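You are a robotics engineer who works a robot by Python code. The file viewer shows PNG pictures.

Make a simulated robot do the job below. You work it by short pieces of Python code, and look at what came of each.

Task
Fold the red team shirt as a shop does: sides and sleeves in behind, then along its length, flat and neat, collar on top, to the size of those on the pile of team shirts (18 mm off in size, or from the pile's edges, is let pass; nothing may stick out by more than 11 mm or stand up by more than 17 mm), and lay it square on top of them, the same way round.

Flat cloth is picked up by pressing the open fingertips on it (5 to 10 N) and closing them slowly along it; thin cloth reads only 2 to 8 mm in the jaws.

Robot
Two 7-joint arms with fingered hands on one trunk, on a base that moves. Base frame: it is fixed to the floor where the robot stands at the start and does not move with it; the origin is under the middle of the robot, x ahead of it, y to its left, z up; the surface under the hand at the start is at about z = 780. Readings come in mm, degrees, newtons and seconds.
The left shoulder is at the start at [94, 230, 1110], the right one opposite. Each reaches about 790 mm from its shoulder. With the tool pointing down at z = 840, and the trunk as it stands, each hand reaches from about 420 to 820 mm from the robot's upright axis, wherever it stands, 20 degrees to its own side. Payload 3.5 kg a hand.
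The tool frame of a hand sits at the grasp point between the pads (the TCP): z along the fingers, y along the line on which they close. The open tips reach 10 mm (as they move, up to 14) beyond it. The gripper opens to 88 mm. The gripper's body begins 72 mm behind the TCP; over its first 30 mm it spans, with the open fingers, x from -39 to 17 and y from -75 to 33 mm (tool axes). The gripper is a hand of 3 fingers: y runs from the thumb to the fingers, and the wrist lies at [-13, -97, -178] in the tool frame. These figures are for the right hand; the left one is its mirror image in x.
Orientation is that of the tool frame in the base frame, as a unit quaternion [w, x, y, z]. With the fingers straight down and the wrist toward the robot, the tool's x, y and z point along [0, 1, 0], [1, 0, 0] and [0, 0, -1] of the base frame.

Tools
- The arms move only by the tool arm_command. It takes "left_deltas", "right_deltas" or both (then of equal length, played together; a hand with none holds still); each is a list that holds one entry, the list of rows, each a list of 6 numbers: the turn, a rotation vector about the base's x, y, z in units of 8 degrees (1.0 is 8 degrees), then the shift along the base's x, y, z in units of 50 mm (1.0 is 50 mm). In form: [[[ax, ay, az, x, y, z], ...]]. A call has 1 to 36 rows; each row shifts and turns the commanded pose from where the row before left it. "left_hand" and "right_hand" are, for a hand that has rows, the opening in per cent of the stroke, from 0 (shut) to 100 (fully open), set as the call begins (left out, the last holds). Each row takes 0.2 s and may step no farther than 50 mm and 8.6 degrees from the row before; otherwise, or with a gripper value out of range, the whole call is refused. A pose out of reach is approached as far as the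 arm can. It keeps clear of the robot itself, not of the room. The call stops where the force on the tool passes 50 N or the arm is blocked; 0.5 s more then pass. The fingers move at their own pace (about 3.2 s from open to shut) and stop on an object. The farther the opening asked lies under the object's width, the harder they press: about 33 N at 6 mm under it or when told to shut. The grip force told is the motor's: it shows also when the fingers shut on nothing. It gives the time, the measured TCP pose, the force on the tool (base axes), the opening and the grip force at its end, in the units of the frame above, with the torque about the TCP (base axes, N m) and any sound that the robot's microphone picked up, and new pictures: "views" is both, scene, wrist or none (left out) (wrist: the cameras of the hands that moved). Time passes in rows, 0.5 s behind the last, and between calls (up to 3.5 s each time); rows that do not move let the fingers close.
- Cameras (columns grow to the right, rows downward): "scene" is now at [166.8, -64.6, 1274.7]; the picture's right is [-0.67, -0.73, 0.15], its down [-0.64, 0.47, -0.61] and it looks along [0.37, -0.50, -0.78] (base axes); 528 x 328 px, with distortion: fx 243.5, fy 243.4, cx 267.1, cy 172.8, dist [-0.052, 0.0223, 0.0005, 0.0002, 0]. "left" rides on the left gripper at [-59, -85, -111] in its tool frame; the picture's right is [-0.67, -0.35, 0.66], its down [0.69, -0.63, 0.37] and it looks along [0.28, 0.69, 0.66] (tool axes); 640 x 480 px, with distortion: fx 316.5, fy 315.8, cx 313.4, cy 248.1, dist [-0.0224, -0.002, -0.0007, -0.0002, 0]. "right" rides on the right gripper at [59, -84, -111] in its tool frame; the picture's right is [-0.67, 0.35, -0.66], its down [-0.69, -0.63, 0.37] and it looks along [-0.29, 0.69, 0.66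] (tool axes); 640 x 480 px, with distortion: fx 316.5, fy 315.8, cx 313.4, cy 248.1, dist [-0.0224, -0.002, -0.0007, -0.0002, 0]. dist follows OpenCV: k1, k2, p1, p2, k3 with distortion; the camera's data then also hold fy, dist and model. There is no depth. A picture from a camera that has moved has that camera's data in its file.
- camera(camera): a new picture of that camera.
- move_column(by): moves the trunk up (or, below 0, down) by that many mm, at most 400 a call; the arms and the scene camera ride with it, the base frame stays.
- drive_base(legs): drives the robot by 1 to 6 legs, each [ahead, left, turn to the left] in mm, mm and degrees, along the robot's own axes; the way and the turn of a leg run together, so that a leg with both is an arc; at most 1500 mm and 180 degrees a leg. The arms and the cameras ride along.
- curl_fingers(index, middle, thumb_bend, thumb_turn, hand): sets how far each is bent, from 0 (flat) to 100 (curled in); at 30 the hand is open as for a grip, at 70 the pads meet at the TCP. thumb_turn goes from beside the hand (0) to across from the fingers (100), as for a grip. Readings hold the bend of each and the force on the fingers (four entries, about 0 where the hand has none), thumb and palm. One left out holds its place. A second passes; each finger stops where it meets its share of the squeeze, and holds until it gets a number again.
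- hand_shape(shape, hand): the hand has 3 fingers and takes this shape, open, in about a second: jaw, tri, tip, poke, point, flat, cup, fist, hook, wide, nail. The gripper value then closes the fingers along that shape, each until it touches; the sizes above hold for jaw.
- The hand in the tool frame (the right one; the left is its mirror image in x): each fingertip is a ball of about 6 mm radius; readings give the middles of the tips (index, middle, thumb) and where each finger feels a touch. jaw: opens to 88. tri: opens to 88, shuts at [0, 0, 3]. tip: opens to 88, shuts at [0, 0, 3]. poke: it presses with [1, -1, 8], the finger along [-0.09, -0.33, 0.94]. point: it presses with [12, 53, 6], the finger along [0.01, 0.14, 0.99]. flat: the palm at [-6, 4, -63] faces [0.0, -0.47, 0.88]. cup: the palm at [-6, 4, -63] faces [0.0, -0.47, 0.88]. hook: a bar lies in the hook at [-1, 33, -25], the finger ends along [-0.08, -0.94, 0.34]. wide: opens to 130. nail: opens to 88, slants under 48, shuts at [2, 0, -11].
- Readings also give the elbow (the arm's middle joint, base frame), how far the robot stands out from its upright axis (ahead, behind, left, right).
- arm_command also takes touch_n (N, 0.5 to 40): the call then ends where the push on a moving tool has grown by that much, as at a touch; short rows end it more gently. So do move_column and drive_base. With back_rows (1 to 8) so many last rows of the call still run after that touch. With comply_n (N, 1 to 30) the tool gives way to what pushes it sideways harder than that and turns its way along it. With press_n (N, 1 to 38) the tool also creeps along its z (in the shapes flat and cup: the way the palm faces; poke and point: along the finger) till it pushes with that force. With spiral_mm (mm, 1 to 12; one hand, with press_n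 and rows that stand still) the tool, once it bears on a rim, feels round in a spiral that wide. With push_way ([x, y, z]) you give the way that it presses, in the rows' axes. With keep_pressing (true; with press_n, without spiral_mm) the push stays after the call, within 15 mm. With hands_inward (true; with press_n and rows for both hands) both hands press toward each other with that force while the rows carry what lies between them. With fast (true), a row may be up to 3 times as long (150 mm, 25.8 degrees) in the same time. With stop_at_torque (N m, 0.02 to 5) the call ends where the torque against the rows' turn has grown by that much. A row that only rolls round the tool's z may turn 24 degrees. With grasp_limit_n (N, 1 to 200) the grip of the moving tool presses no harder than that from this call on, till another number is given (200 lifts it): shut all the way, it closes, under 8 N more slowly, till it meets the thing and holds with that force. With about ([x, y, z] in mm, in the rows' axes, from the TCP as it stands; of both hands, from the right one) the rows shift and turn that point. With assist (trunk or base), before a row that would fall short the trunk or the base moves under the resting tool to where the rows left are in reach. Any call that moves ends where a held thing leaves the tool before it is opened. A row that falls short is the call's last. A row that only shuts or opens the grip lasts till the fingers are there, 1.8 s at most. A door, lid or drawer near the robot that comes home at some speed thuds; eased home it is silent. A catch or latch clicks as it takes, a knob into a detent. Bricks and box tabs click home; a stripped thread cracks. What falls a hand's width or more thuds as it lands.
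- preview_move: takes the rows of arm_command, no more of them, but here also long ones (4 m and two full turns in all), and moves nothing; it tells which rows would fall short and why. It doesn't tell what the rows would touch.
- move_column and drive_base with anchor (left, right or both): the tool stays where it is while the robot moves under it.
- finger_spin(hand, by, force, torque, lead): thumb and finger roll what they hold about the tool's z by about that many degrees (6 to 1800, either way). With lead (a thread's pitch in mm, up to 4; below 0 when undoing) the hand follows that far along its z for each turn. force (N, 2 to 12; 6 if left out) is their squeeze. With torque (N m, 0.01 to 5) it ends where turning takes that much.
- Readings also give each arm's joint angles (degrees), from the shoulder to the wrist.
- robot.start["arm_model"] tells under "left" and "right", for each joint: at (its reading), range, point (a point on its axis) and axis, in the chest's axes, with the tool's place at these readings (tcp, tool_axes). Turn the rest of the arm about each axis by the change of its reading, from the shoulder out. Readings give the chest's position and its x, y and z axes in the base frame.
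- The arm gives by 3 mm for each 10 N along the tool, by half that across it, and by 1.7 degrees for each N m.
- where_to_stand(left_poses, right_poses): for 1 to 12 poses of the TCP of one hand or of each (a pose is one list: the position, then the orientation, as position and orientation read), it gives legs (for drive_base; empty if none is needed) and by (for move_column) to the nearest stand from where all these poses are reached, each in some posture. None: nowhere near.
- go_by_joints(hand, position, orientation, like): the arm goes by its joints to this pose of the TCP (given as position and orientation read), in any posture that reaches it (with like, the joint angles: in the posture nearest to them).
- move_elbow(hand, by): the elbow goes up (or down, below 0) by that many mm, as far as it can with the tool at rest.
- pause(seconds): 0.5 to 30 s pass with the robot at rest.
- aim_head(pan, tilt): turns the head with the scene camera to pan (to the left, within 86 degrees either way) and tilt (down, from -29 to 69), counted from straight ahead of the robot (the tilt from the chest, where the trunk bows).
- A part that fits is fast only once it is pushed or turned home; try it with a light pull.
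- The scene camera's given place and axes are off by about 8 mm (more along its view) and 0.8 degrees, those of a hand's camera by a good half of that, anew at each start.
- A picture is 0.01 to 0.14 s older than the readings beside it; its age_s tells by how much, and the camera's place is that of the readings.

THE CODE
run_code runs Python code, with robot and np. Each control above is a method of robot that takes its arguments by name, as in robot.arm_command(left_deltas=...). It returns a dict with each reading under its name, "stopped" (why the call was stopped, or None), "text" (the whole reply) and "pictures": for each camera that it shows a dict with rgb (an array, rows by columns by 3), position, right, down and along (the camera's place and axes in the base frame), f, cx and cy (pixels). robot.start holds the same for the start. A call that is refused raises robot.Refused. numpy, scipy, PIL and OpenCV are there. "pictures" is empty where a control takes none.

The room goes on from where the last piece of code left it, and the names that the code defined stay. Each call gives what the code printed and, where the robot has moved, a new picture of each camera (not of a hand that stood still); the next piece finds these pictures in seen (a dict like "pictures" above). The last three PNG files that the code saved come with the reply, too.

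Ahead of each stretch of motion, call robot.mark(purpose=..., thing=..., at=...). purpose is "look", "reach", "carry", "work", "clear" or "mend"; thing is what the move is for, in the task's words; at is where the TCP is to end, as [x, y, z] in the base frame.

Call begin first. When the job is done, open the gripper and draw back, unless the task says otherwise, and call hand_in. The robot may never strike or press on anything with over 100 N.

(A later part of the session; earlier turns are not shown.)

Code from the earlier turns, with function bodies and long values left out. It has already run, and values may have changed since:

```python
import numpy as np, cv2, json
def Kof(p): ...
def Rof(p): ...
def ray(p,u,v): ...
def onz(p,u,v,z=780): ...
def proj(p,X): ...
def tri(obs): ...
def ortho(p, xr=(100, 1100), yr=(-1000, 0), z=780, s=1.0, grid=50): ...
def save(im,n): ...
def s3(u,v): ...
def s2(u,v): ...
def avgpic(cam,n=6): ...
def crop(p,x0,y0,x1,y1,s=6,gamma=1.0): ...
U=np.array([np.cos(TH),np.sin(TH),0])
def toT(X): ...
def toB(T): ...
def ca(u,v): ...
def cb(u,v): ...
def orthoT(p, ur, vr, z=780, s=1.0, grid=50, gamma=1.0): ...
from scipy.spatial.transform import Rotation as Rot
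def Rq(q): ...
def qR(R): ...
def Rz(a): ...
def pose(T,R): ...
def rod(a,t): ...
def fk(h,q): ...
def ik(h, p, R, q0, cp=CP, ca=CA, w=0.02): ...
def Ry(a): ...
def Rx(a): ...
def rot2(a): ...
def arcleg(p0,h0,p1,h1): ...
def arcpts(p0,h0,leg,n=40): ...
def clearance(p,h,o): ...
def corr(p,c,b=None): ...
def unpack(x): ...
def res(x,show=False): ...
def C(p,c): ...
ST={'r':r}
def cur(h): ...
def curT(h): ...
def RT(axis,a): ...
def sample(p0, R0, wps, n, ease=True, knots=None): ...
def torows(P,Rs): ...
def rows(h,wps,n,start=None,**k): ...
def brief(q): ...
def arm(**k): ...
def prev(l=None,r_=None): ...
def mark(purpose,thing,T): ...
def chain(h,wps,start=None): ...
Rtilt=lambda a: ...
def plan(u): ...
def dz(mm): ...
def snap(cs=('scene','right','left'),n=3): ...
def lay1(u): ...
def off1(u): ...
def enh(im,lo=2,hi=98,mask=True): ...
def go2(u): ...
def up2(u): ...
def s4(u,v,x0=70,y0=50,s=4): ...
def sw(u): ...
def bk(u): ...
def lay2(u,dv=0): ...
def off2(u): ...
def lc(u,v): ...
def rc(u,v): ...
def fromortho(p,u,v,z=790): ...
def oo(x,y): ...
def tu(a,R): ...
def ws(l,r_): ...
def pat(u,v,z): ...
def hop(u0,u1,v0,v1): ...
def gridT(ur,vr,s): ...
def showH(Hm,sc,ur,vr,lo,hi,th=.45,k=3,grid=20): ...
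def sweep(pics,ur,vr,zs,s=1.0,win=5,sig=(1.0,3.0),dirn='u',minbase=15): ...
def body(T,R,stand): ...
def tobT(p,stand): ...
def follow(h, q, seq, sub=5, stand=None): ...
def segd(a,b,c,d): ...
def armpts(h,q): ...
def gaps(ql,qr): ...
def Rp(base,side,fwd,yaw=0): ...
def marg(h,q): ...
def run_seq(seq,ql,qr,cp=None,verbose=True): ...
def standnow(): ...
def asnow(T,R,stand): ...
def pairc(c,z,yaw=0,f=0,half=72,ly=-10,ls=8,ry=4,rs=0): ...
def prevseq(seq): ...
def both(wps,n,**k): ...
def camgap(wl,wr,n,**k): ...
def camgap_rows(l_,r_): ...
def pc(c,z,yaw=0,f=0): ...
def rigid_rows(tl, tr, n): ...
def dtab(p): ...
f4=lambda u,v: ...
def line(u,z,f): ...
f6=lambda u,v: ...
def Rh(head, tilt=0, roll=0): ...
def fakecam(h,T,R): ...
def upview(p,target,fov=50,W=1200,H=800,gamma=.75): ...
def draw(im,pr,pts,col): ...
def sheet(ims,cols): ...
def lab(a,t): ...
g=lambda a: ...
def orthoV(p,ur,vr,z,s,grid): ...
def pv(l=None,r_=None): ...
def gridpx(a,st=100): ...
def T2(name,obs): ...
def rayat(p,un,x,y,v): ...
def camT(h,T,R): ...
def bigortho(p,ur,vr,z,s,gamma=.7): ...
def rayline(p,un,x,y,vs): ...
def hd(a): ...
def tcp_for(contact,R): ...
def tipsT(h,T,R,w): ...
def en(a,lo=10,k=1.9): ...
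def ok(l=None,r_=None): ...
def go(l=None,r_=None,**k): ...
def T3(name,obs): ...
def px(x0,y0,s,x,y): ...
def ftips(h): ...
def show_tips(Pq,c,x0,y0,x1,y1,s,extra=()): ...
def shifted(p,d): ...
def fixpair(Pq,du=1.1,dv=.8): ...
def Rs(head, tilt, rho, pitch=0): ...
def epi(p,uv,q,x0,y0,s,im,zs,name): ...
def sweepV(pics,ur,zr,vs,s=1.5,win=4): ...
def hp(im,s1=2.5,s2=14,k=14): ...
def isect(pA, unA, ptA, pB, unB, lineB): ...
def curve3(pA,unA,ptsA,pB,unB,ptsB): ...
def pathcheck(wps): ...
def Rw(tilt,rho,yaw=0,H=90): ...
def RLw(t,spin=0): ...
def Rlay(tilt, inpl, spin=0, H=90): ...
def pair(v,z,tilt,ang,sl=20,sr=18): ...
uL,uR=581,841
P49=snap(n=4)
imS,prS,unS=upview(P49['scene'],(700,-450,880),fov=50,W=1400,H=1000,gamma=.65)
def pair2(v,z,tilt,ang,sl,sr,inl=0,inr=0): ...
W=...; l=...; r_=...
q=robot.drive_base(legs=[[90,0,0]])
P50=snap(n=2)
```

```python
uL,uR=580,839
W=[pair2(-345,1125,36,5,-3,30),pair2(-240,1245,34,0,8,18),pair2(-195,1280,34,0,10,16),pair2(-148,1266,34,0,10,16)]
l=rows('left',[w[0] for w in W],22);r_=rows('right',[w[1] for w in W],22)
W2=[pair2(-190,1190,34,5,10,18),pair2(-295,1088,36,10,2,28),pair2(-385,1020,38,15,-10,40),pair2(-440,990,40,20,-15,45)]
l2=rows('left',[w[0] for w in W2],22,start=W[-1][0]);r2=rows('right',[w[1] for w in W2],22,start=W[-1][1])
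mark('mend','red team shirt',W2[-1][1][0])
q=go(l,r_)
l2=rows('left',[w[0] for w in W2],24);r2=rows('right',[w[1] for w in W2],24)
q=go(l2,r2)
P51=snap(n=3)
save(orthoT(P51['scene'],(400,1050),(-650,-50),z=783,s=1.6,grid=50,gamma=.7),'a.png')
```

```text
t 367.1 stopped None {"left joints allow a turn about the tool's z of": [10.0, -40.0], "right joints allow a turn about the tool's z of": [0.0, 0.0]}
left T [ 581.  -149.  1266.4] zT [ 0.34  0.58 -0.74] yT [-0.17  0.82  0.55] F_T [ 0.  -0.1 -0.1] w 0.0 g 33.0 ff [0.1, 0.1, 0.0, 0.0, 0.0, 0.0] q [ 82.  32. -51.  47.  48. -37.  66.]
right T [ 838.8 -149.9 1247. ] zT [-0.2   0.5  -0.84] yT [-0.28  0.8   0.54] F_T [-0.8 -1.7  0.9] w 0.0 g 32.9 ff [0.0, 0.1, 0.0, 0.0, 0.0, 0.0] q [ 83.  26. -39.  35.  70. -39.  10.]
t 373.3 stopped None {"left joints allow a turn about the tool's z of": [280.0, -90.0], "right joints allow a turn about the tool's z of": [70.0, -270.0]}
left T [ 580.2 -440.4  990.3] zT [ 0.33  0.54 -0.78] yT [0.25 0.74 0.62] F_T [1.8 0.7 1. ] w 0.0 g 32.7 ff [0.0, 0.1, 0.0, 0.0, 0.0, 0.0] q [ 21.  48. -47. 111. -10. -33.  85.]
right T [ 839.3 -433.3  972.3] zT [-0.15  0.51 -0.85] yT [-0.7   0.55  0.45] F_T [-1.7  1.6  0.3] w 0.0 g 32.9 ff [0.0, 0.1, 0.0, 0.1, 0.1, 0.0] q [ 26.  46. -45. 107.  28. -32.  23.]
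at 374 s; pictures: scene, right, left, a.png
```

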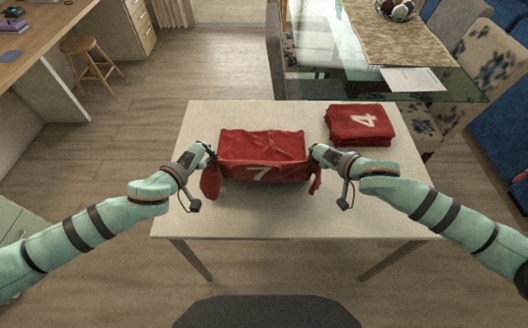

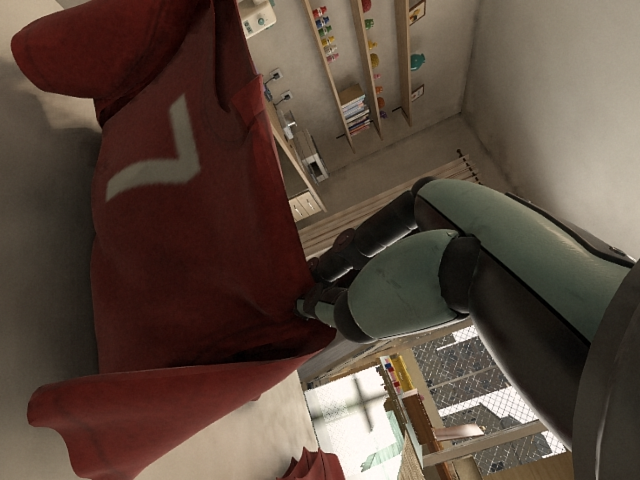

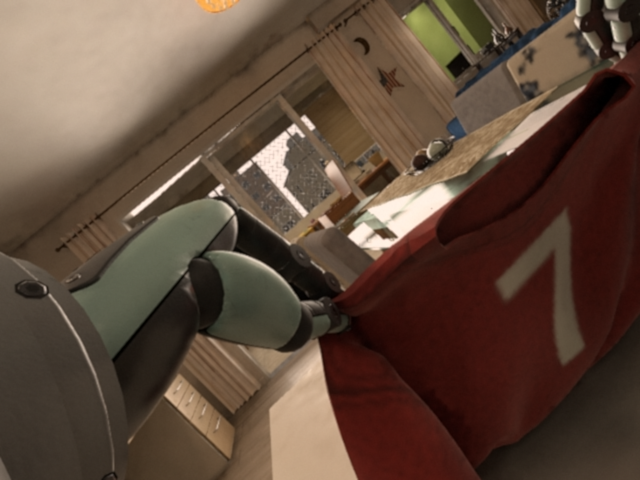

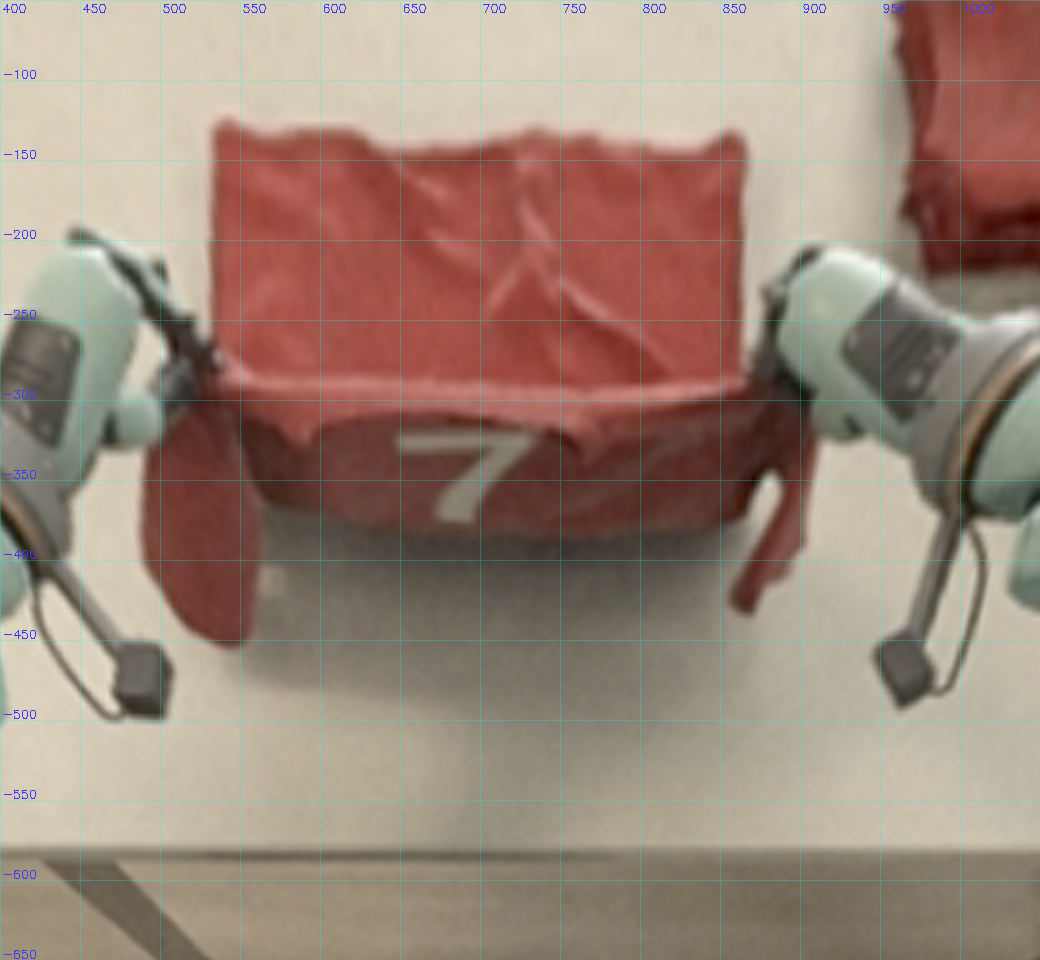

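```python
def sp(p,u,v,z=783): return proj(p,toB(np.array([u,v,z],float))[None])[0]
S_,R_=P51['scene'],P51['right']
T3('left sleeve end',[(S_,*sp(S_,540,-452)),(R_,13,42)])
T3('right sleeve end',[(S_,*sp(S_,865,-432)),(R_,29,410)])
T3('right sleeve low corner',[(S_,*sp(S_,900,-395)),(R_,85,485)])
```

```text
left sleeve end [ 545.7 -464.3  805. ] [0.1, 0.1]
right sleeve end [ 850.  -473.6  855.3] [0.4, 0.4]
right sleeve low corner [ 887.5 -424.3  826. ] [2.0, 2.0]
at 374 s; pictures: none, as the robot has not moved
```

```python
def pq(vL,zL,vR,zR,tilt,sl,sr,inl,inr):
    return (np.array([uL+inl,vL,zL]),Rlay(tilt,-20,sl)),(np.array([uR-inr,vR,zR]),Rlay(tilt,12,sr))
W=[pq(-470,960,-465,922,40,-15,45,-4,-0),pq(-505,918,-497,882,40,-15,45,62,50),pq(-540,868,-528,842,42,-12,40,85,62)]
l=rows('left',[w[0] for w in W],18);r_=rows('right',[w[1] for w in W],18)
print(camgap_rows(l,r_).min())
mark('mend','sleeves of the red team shirt',W[-1][1][0])
q=go(l,r_)
P52=snap(n=3)
save(orthoT(P52['scene'],(400,1050),(-650,-50),z=783,s=1.6,grid=50,gamma=.7),'a.png')
```

```text
144.0
t 378.3 stopped None {"left joints allow a turn about the tool's z of": [250.0, -40.0], "right joints allow a turn about the tool's z of": [30.0, -120.0]}
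left T [ 664.1 -540.8  868.6] zT [ 0.34  0.57 -0.75] yT [0.22 0.72 0.66] F_T [0.  1.5 1.4] w 0.0 g 33.4 ff [0.1, 0.0, 0.0, 0.0, 0.0, 0.1] q [ -3.  21. -43. 100. -60. -22.  94.]
right T [ 777.8 -528.7  842.3] zT [-0.16  0.55 -0.82] yT [-0.65  0.57  0.51] F_T [-0.1 -1.1  0.6] w 0.0 g 32.8 ff [0.0, 0.1, 0.1, 0.0, 0.0, 0.1] q [  0.  21. -39.  97.  -5. -16.  14.]
at 378 s; pictures: scene, right, left, a.png
```

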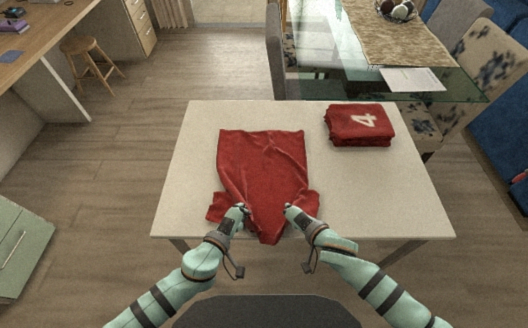

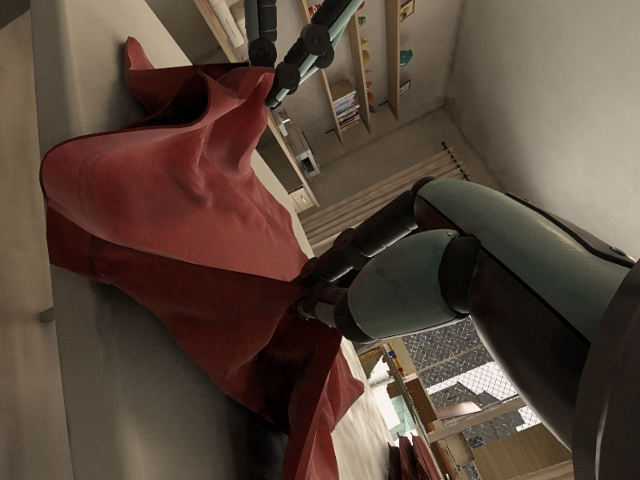

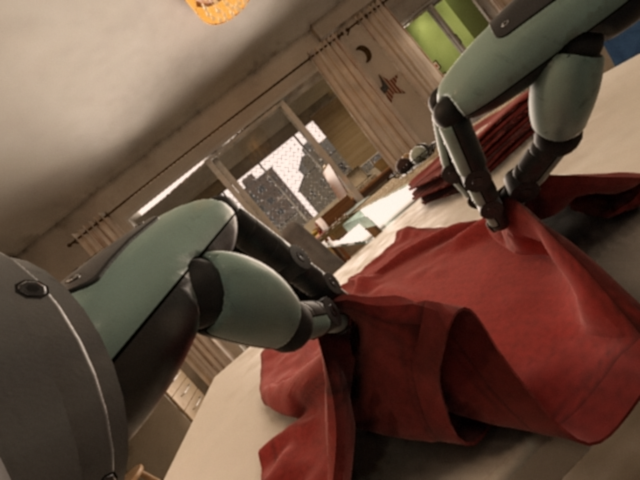

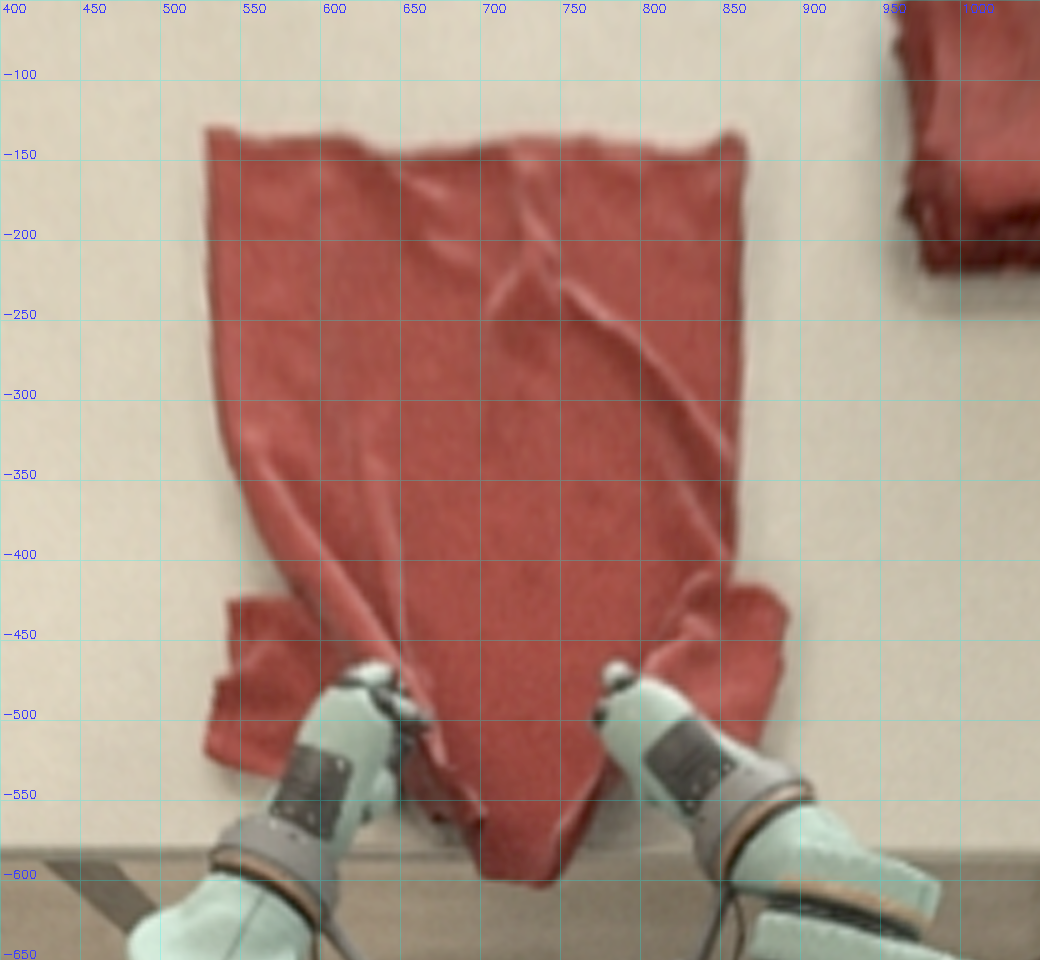

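```python
W=[pq(-563,822,-548,810,46,-6,25,88,62),pq(-578,802,-562,800,50,0,10,70,48),pq(-586,799,-568,799,50,0,5,40,25)]
l=rows('left',[w[0] for w in W],14);r_=rows('right',[w[1] for w in W],14)
print(camgap_rows(l,r_).min())
q=go(l,r_)
P53=snap(n=3)
save(orthoT(P53['scene'],(400,1050),(-650,-50),z=783,s=1.6,grid=50,gamma=.7),'a.png')
```

```text
100.0
NOT OK left hand would fall short: row 11, 12, 13, 14 (row 11: the arm would meet the robot's body; short by 8.0 mm and 0.0 degrees; another posture of the arm reaches the last pose; with assist the robot looks for a place from which the rows are in reach)
Traceback (most recent call last):
  File "code169", line 4, in <module>
    q=go(l,r_)
  File "code90", line 10, in go
    assert ok(l,r_)
           ~~^^^^^^
AssertionError
at 378 s; pictures: scene
```

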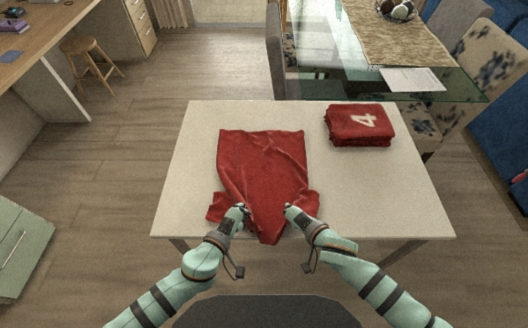

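```python
W=[pq(-563,822,-548,810,42,-8,25,88,62),pq(-578,802,-562,800,40,-4,12,70,48),pq(-586,799,-568,799,40,-4,6,40,25)]
l=rows('left',[w[0] for w in W],14);r_=rows('right',[w[1] for w in W],14)
q=go(l,r_)
P53=snap(n=3)
save(orthoT(P53['scene'],(400,1050),(-650,-50),z=783,s=1.6,grid=50,gamma=.7),'a.png')
```

```text
t 382.2 stopped None {"left joints allow a turn about the tool's z of": [270.0, -40.0], "right joints allow a turn about the tool's z of": [0.0, -160.0]}
left T [ 619.8 -586.6  799.1] zT [ 0.34  0.58 -0.74] yT [0.07 0.77 0.64] F_T [1.2 0.6 1.2] w 0.0 g 32.7 ff [0.0, 0.0, 0.1, 0.0, 0.1, 0.0] q [ -8.  23. -46.  89. -97. -30. 144.]
right T [ 813.7 -567.5  799.2] zT [-0.21  0.61 -0.76] yT [-0.11  0.76  0.64] F_T [-1.  -0.3  1.6] w 0.0 g 32.9 ff [0.0, 0.0, 0.1, 0.0, 0.1, 0.1] q [-20.  -2. -18.  87.  -8.  10.   1.]
at 383 s; pictures: scene, right, left, a.png
```

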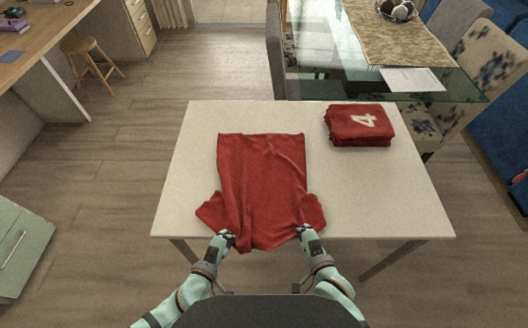

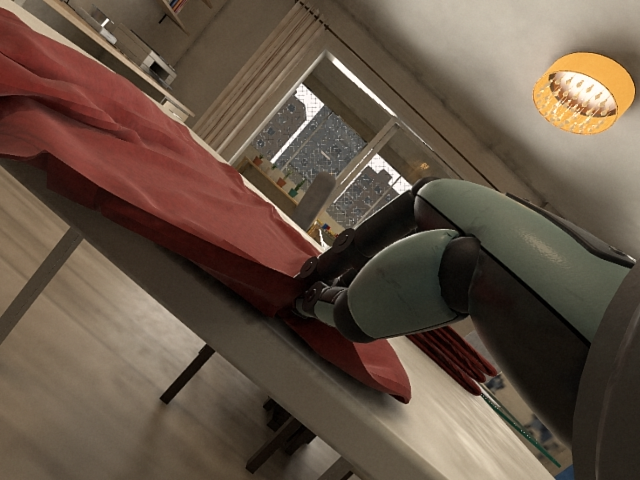

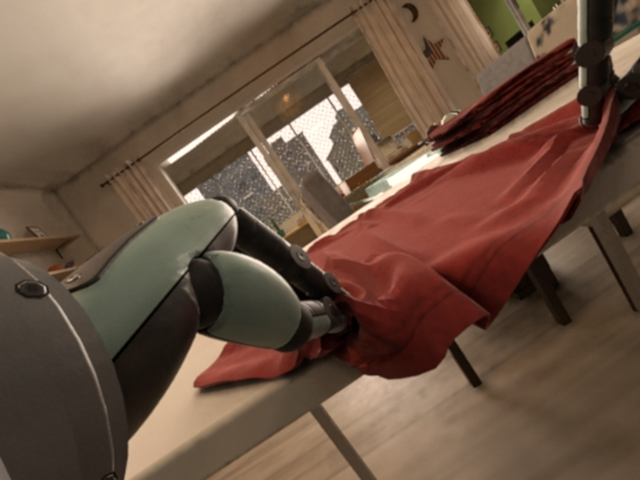

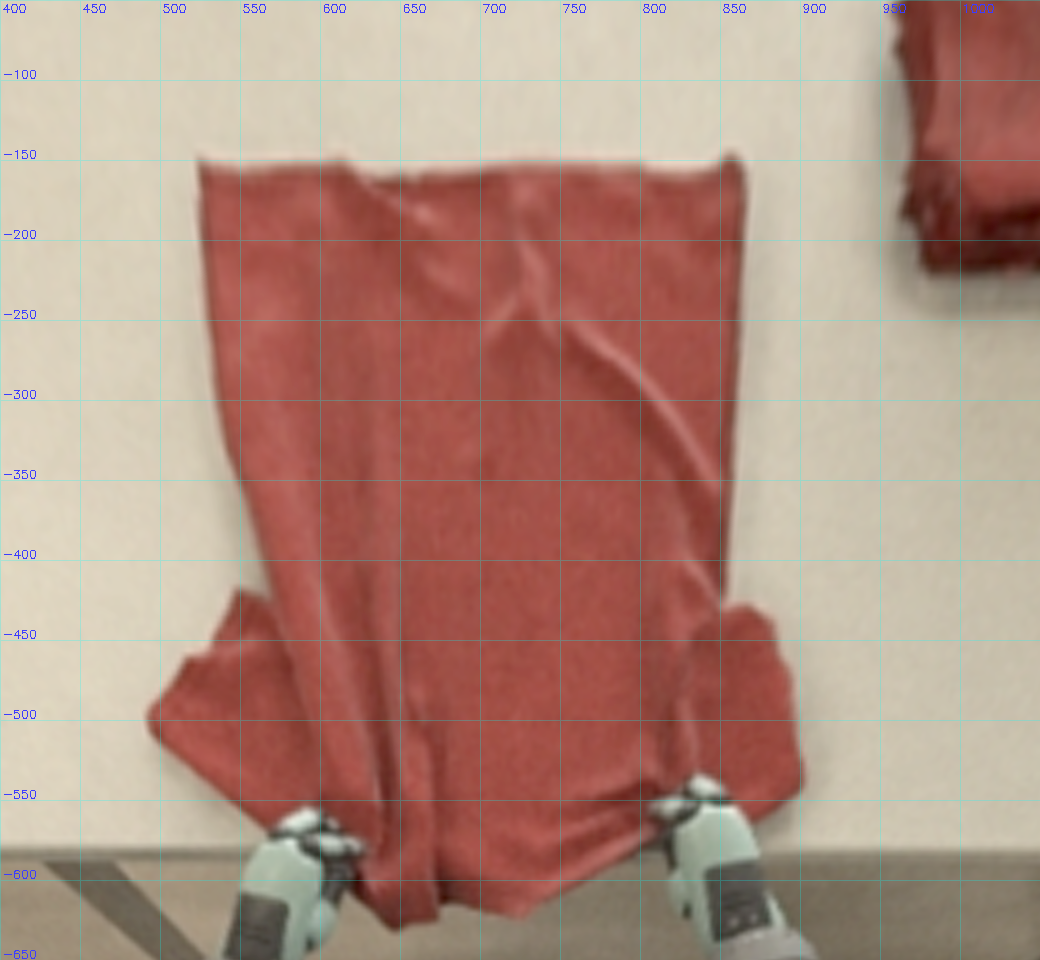

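```python
W=[pq(-584,799,-570,799,40,-4,4,-8,-1)]
l=rows('left',[w[0] for w in W],10);r_=rows('right',[w[1] for w in W],10)
q=go(l,r_)
P54=snap(n=4)
save(orthoT(P54['scene'],(400,1050),(-680,-80),z=783,s=2,grid=50,gamma=.7),'a.png')
```

```text
t 385.4 stopped None {"left joints allow a turn about the tool's z of": [250.0, -60.0], "right joints allow a turn about the tool's z of": [10.0, -160.0]}
left T [ 572.4 -584.3  799. ] zT [ 0.34  0.59 -0.73] yT [0.07 0.76 0.64] F_T [2.7 1.5 0.9] w 0.0 g 32.9 ff [0.1, 0.1, 0.0, 0.0, 0.0, 0.1] q [ -8.  31. -46.  90. -99. -31. 152.]
right T [ 839.7 -569.8  798.5] zT [-0.2   0.62 -0.76] yT [-0.07  0.76  0.64] F_T [-1.2 -0.8  1.8] w 0.0 g 33.2 ff [0.0, 0.0, 0.1, 0.0, 0.0, 0.0] q [-20.   1. -17.  88.  -6.  11.   3.]
at 385 s; pictures: scene, right, left, a.png
```

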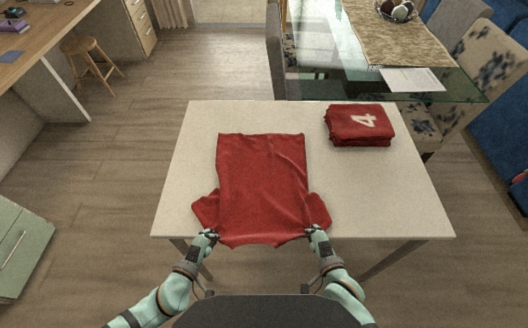

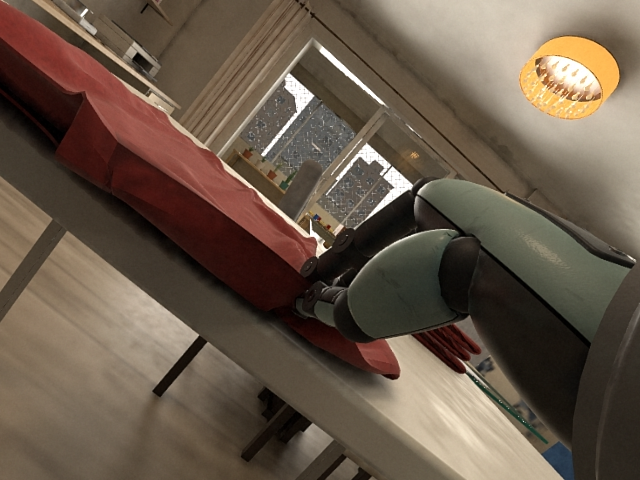

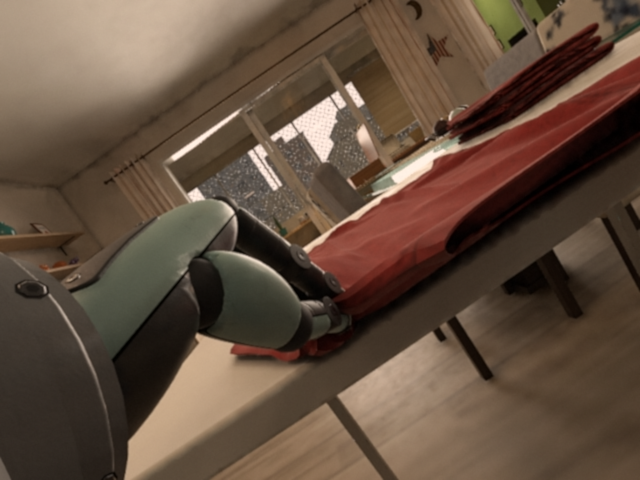

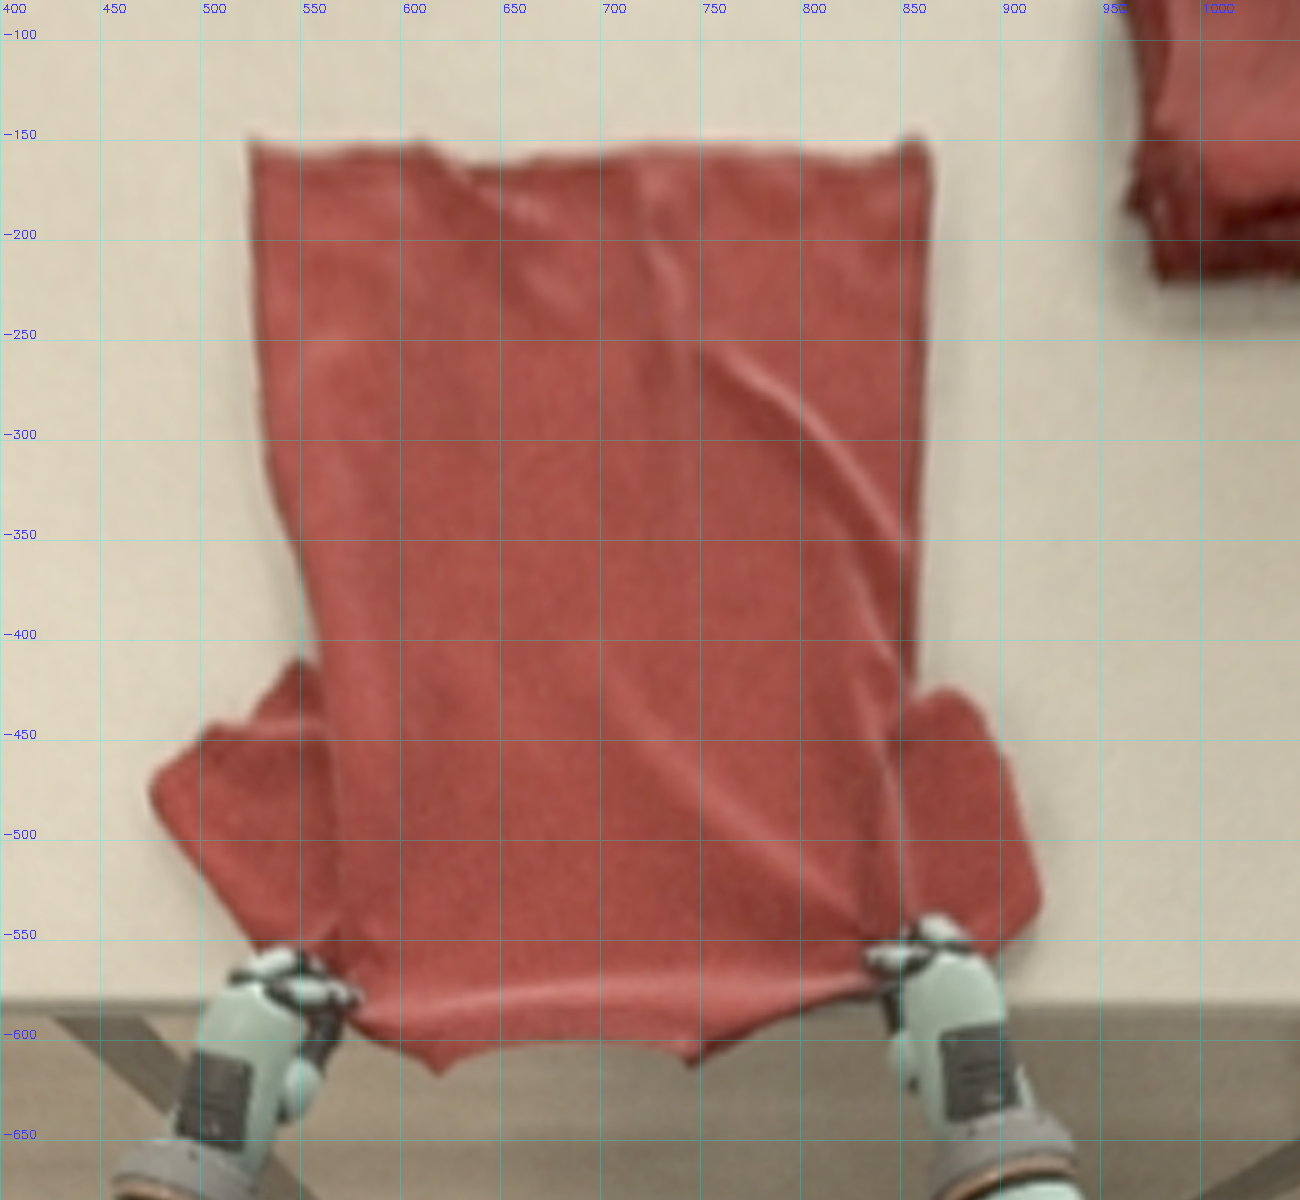

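```python
def pose(T,R): 
    x,y,z,w=Rot.from_matrix(R).as_quat();return [float(a) for a in list(toB(np.array(T,float)))+[w,x,y,z]]
def Rp(head,lean=0,tilt=0):
    # vertical pinch with heading 'head'; lean>0: fingers point toward +v (wrist toward the robot)
    return RT(U,lean)@Rh(head,tilt,0)
print(toT(Rp(180,20)[:,2]),toT(Rp(0,20)[:,2]))
def wts(Lp,Rp_):
    q=robot.where_to_stand(left_poses=[pose(*p) for p in Lp],right_poses=[pose(*p) for p in Rp_]);print(q['text'][:400])
Lp=[((490,-478,785),Rp(-10)),((415,-492,795),Rp(10)),((590,-492,950),Rp(10)),((755,-492,810),Rp(10))]
for lean in(0,20):
  for hh in(180,160):
    Rq_=[((535,-205,785),Rp(hh,lean)),((590,-205,860),Rp(hh,lean)),((660,-205,800),Rp(hh,lean))]
    wts(Lp,Rq_)
print(standnow(),ST['r']['chest position'])
```

```text
[ 1.29660983e-18  3.42020143e-01 -9.39692621e-01] [ 1.29660983e-18  3.42020143e-01 -9.39692621e-01]
legs: [[150.0, 75.0, 0.0], [0.0, 0.0, 30.0]]
by: -200.0
legs: [[150.0, 150.0, 0.0], [0.0, 0.0, 15.0]]
by: -200.0
legs: [[150.0, 75.0, 0.0], [0.0, 0.0, 15.0]]
by: -200.0
legs: [[75.0, 75.0, 0.0], [0.0, 0.0, 15.0]]
by: -300.0
(np.float64(714.1697880441577), np.float64(-931.3337285017454), 90.3) [442.6, -1108.5, 1294.4]
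at 385 s; pictures: scene
```

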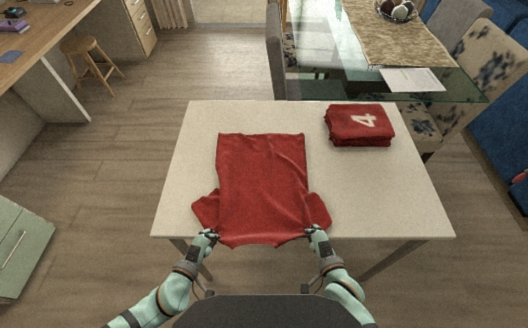

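```python
def before(T,R,new,dzc=0,old=None):
    # pose now that becomes (T,R) after driving to 'new' and moving the column by dzc
    old=old or standnow();T=np.array(T,float)
    p=np.array(old[:2])+rot2(old[2]-new[2])@(T[:2]-np.array(new[:2]))
    return np.array([p[0],p[1],T[2]-dzc]),Rz(old[2]-new[2])@R
new=(640,-858,104.)
print('leg clearance',clearance(np.array(new[:2]),new[2],(378,-520)))
Lr=before((470,-490,890),Rp(5),new,-290);Rr=before((610,-310,900),Rp(155,20),new,-290)
print(Lr[0],Rr[0])
TL0,TR0=curT('left'),curT('right');RL0,RR0=cur('left')[1],cur('right')[1]
la=rows('left',[(TL0+[0,0,12],RL0),(TL0+[-4,-8,22],RL0)],8);ra=rows('right',[(TR0+[0,0,12],RR0),(TR0+[4,-10,22],RR0)],8)
sL=(TL0+[-4,-8,22],RL0);sR=(TR0+[4,-10,22],RR0)
lb=rows('left',[(TL0+[-30,-5,90],Rlay(25,-20,-15)),Lr],22,start=sL);rb=rows('right',[(TR0+[20,-5,90],Rlay(28,12,12)),Rr],22,start=sR)
pv(la+lb,ra+rb);print(camgap_rows(la+lb,ra+rb).min())
```

```text
leg clearance 156.35395509523545
[ 636.1628754  -533.54116751 1180.        ] [ 814.81061849 -391.81966636 1190.        ]
    every row is in reach
227.0
at 385 s; pictures: scene
```

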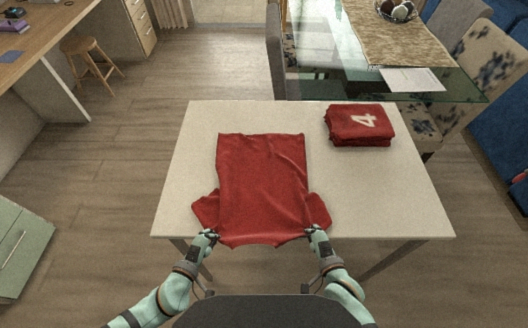

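```python
mark('clear','red team shirt',TR0+[20,-5,90])
q=go(la,ra,left_hand=42,right_hand=42)
lb=rows('left',[(TL0+[-30,-8,90],Rlay(25,-20,-15)),Lr],22);rb=rows('right',[(TR0+[20,-10,90],Rlay(28,12,12)),Rr],22)
mark('reach','left sleeve and side of the red team shirt',Lr[0])
q=go(lb,rb)
P55=snap(n=4)
save(orthoT(P55['scene'],(400,1050),(-680,-80),z=783,s=1.5,grid=50,gamma=.7),'a.png')
save(orthoT(P55['left'],(400,1050),(-680,-80),z=783,s=1.5,grid=50,gamma=.7),'b.png')
save(orthoT(P55['right'],(400,1050),(-680,-80),z=783,s=1.5,grid=50,gamma=.7),'c.png')
```

```text
t 388.1 stopped None {"left joints allow a turn about the tool's z of": [250.0, -60.0], "right joints allow a turn about the tool's z of": [10.0, -170.0]}
left T [ 568.7 -590.5  820.3] zT [ 0.34  0.59 -0.73] yT [0.06 0.76 0.64] F_T [-0.4  0.3  0.9] w 38.1 g 0.0 ff [0.0, 0.1, 0.0, 0.0, 0.1, 0.1] q [-11.  32. -43.  96. -95. -28. 145.]
right T [ 843.4 -579.7  820.8] zT [-0.2   0.62 -0.76] yT [-0.07  0.76  0.64] F_T [ 0.1 -1.9  0.5] w 38.1 g 0.1 ff [0.1, 0.0, 0.0, 0.0, 0.1, 0.0] q [-24.   2. -18.  96.  -5.   6.   4.]
t 393.8 stopped None {"left joints allow a turn about the tool's z of": [300.0, -40.0], "right joints allow a turn about the tool's z of": [110.0, -130.0]}
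left T [ 636.4 -533.3 1180.5] zT [ 0.  0. -1.] yT [ 0.99 -0.16  0.  ] F_T [-0.4  0.4 -0.5] w 37.8 g 0.1 ff [0.0, 0.0, 0.0, 0.0, 0.1, 0.0] q [ 135.   49. -140.  107.   -3.   46.   73.]
right T [ 815.7 -391.7 1190. ] zT [ 0.08  0.33 -0.94] yT [-0.79  0.6   0.15] F_T [-1.5 -0.6  0.6] w 38.1 g 0.1 ff [0.0, 0.0, 0.0, 0.0, 0.1, 0.1] q [  53.   27.  -18.  105.   78. -108.   25.]
at 394 s; pictures: scene, right, left, a.png, b.png, c.png
```

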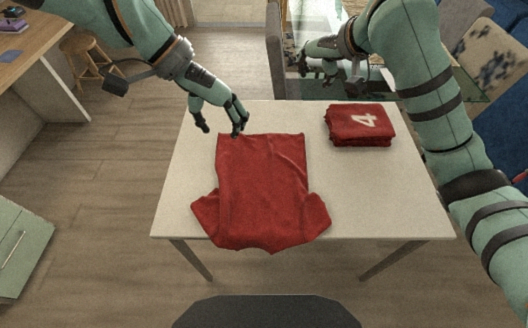

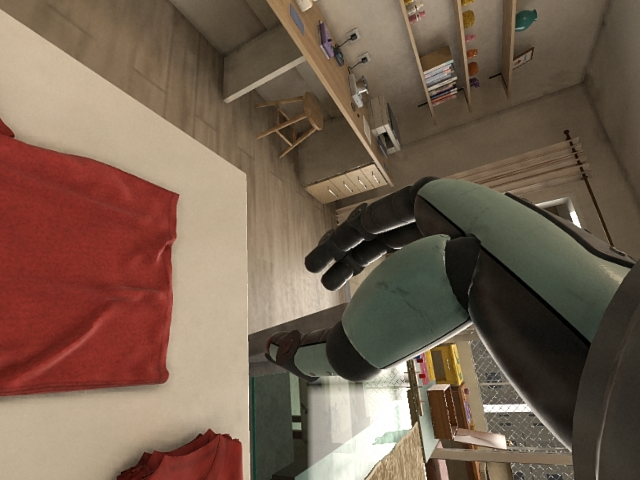

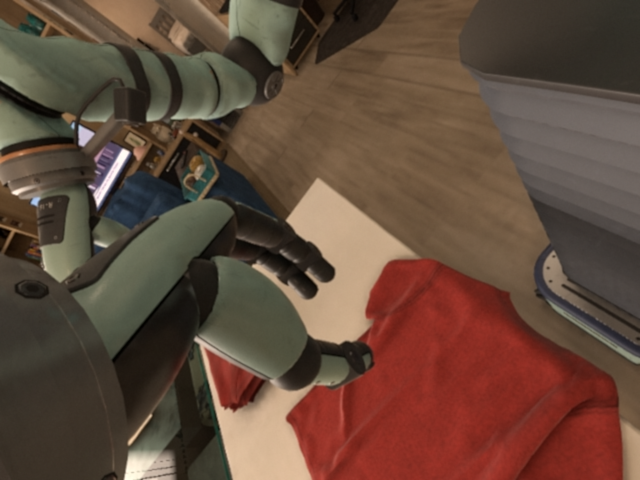

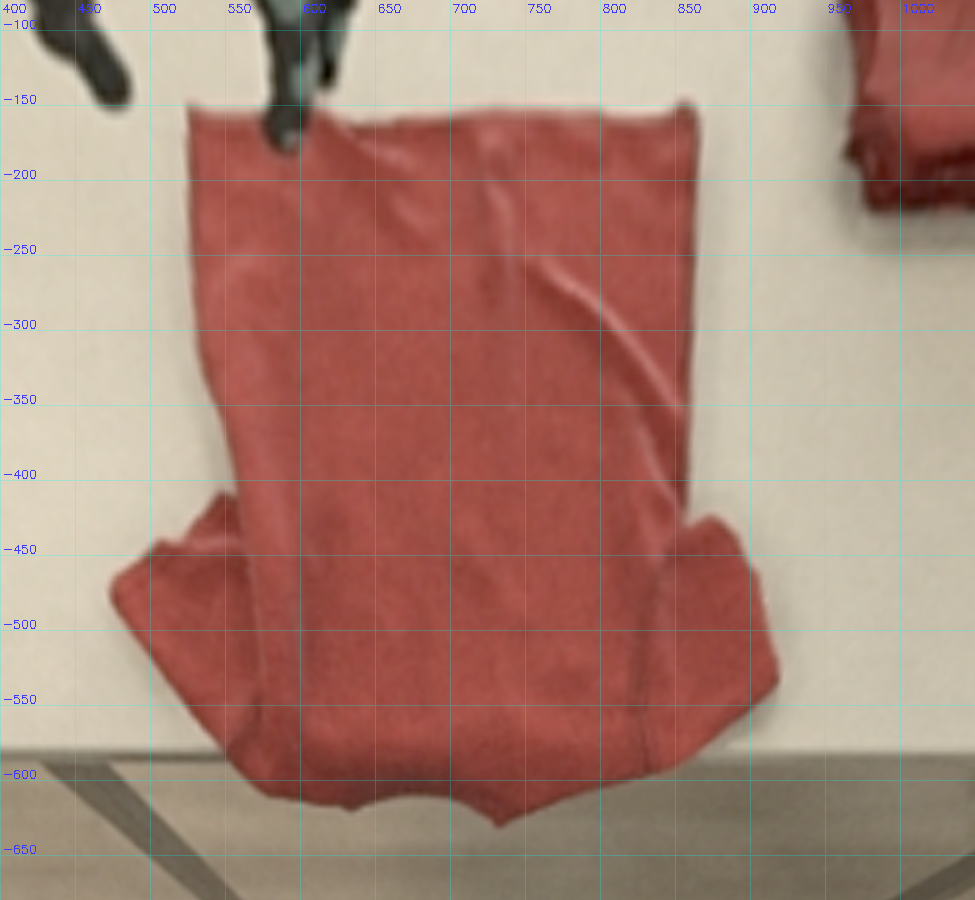

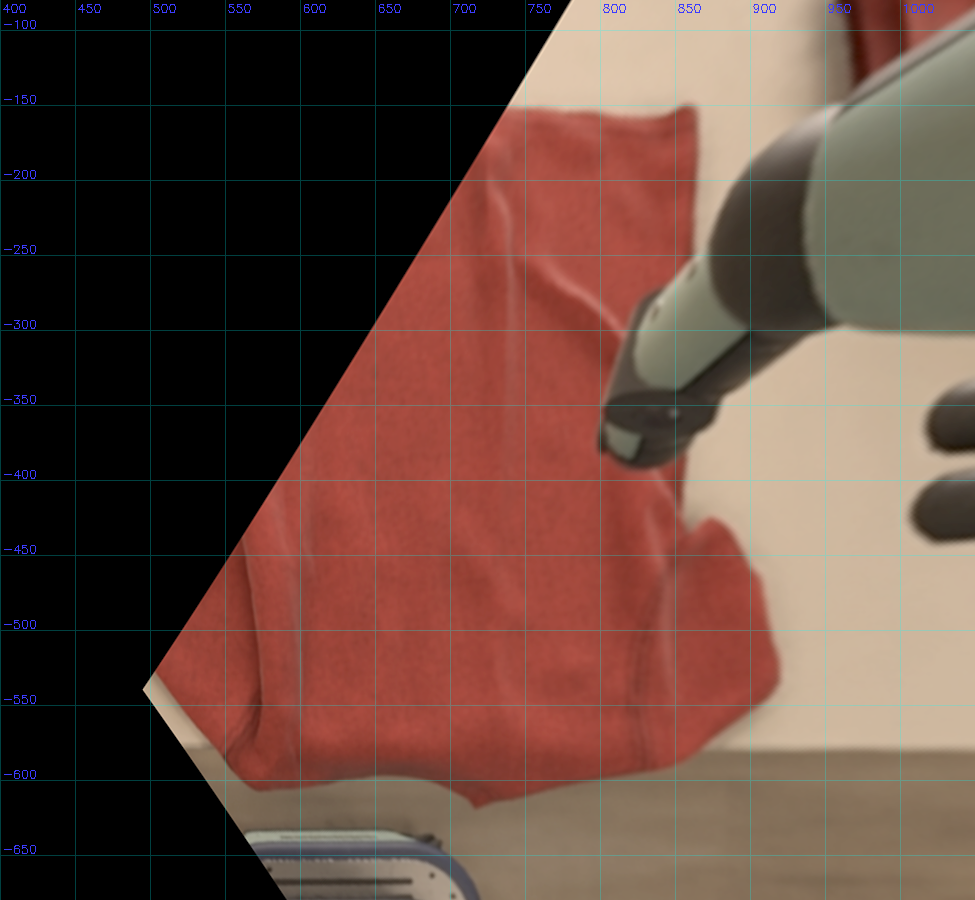

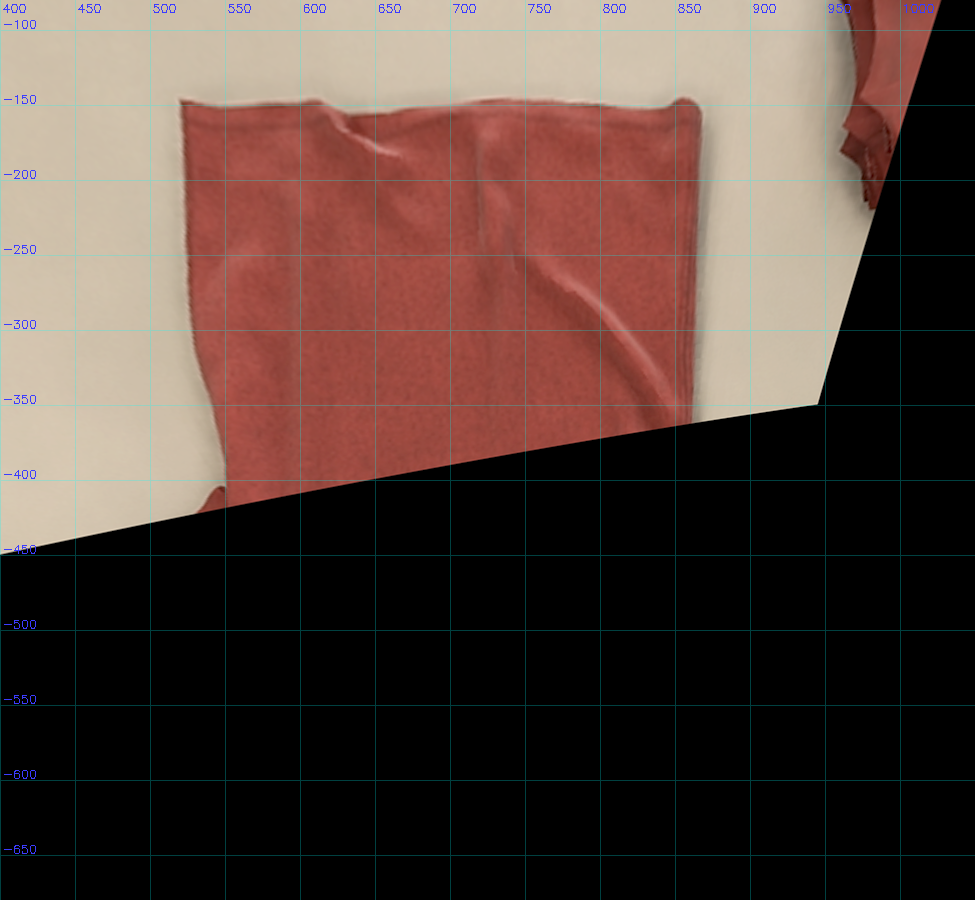

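```python
s0=standnow();leg=arcleg(np.array(s0[:2]),s0[2],new[:2],new[2]);print(leg)
mark('reach','left sleeve and side of the red team shirt',(470,-490,890))
q=robot.drive_base(legs=[leg]);ST['r']=q;print(standnow())
q=robot.move_column(by=-280);ST['r']=q;brief(q);print(q['chest position'],q['trunk travel left (down, up)'],toT(q['left_elbow']),toT(q['right_elbow']))
P56=snap(n=4)
print({c:toT(P56[c]['position']).round() for c in P56})
save(orthoT(P56['scene'],(400,1050),(-680,-80),z=783,s=1.5,grid=50,gamma=.7),'a.png')
save(np.hstack([orthoT(P56['left'],(430,630),(-620,-380),z=785,s=4,grid=20,gamma=.7),orthoT(P56['right'],(480,680),(-340,-100),z=785,s=4,grid=20,gamma=.7)]),'b.png')
```

```text
[82.19084213364083, 64.61919075347731, 13.700000000000003]
(np.float64(642.8317612598013), np.float64(-856.4169350938956), 103.8)
t 399.7 stopped None {}
left T [ 471.1 -492.   901.5] zT [ 0.    0.01 -1.  ] yT [1.   0.08 0.  ] F_T [-0.2  1.6 -0.2] w 37.8 g 0.1 ff [0.0, 0.1, 0.0, 0.0, 0.0, 0.1] q [ 170.   64. -144.  130.  -14.   36.   93.]
right T [ 612.6 -312.5  912.1] zT [ 0.    0.34 -0.94] yT [-0.91  0.4   0.14] F_T [-0.5 -1.5 -0.5] w 38.1 g 0.1 ff [0.1, 0.1, 0.0, 0.1, 0.1, 0.0] q [ 82.  62. -36. 129.  90. -94.  51.]
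[399.0, -918.4, 995.8] [-88.0, 366.0] [ 223.0871328  -676.16353878 1243.        ] [ 971.39762505 -398.24195416  962.        ]
{'scene': array([ 587., -619., 1137.]), 'right': array([ 668., -433.,  984.]), 'left': array([ 386., -560., 1021.])}
at 400 s; pictures: scene, right, left, a.png, b.png
```

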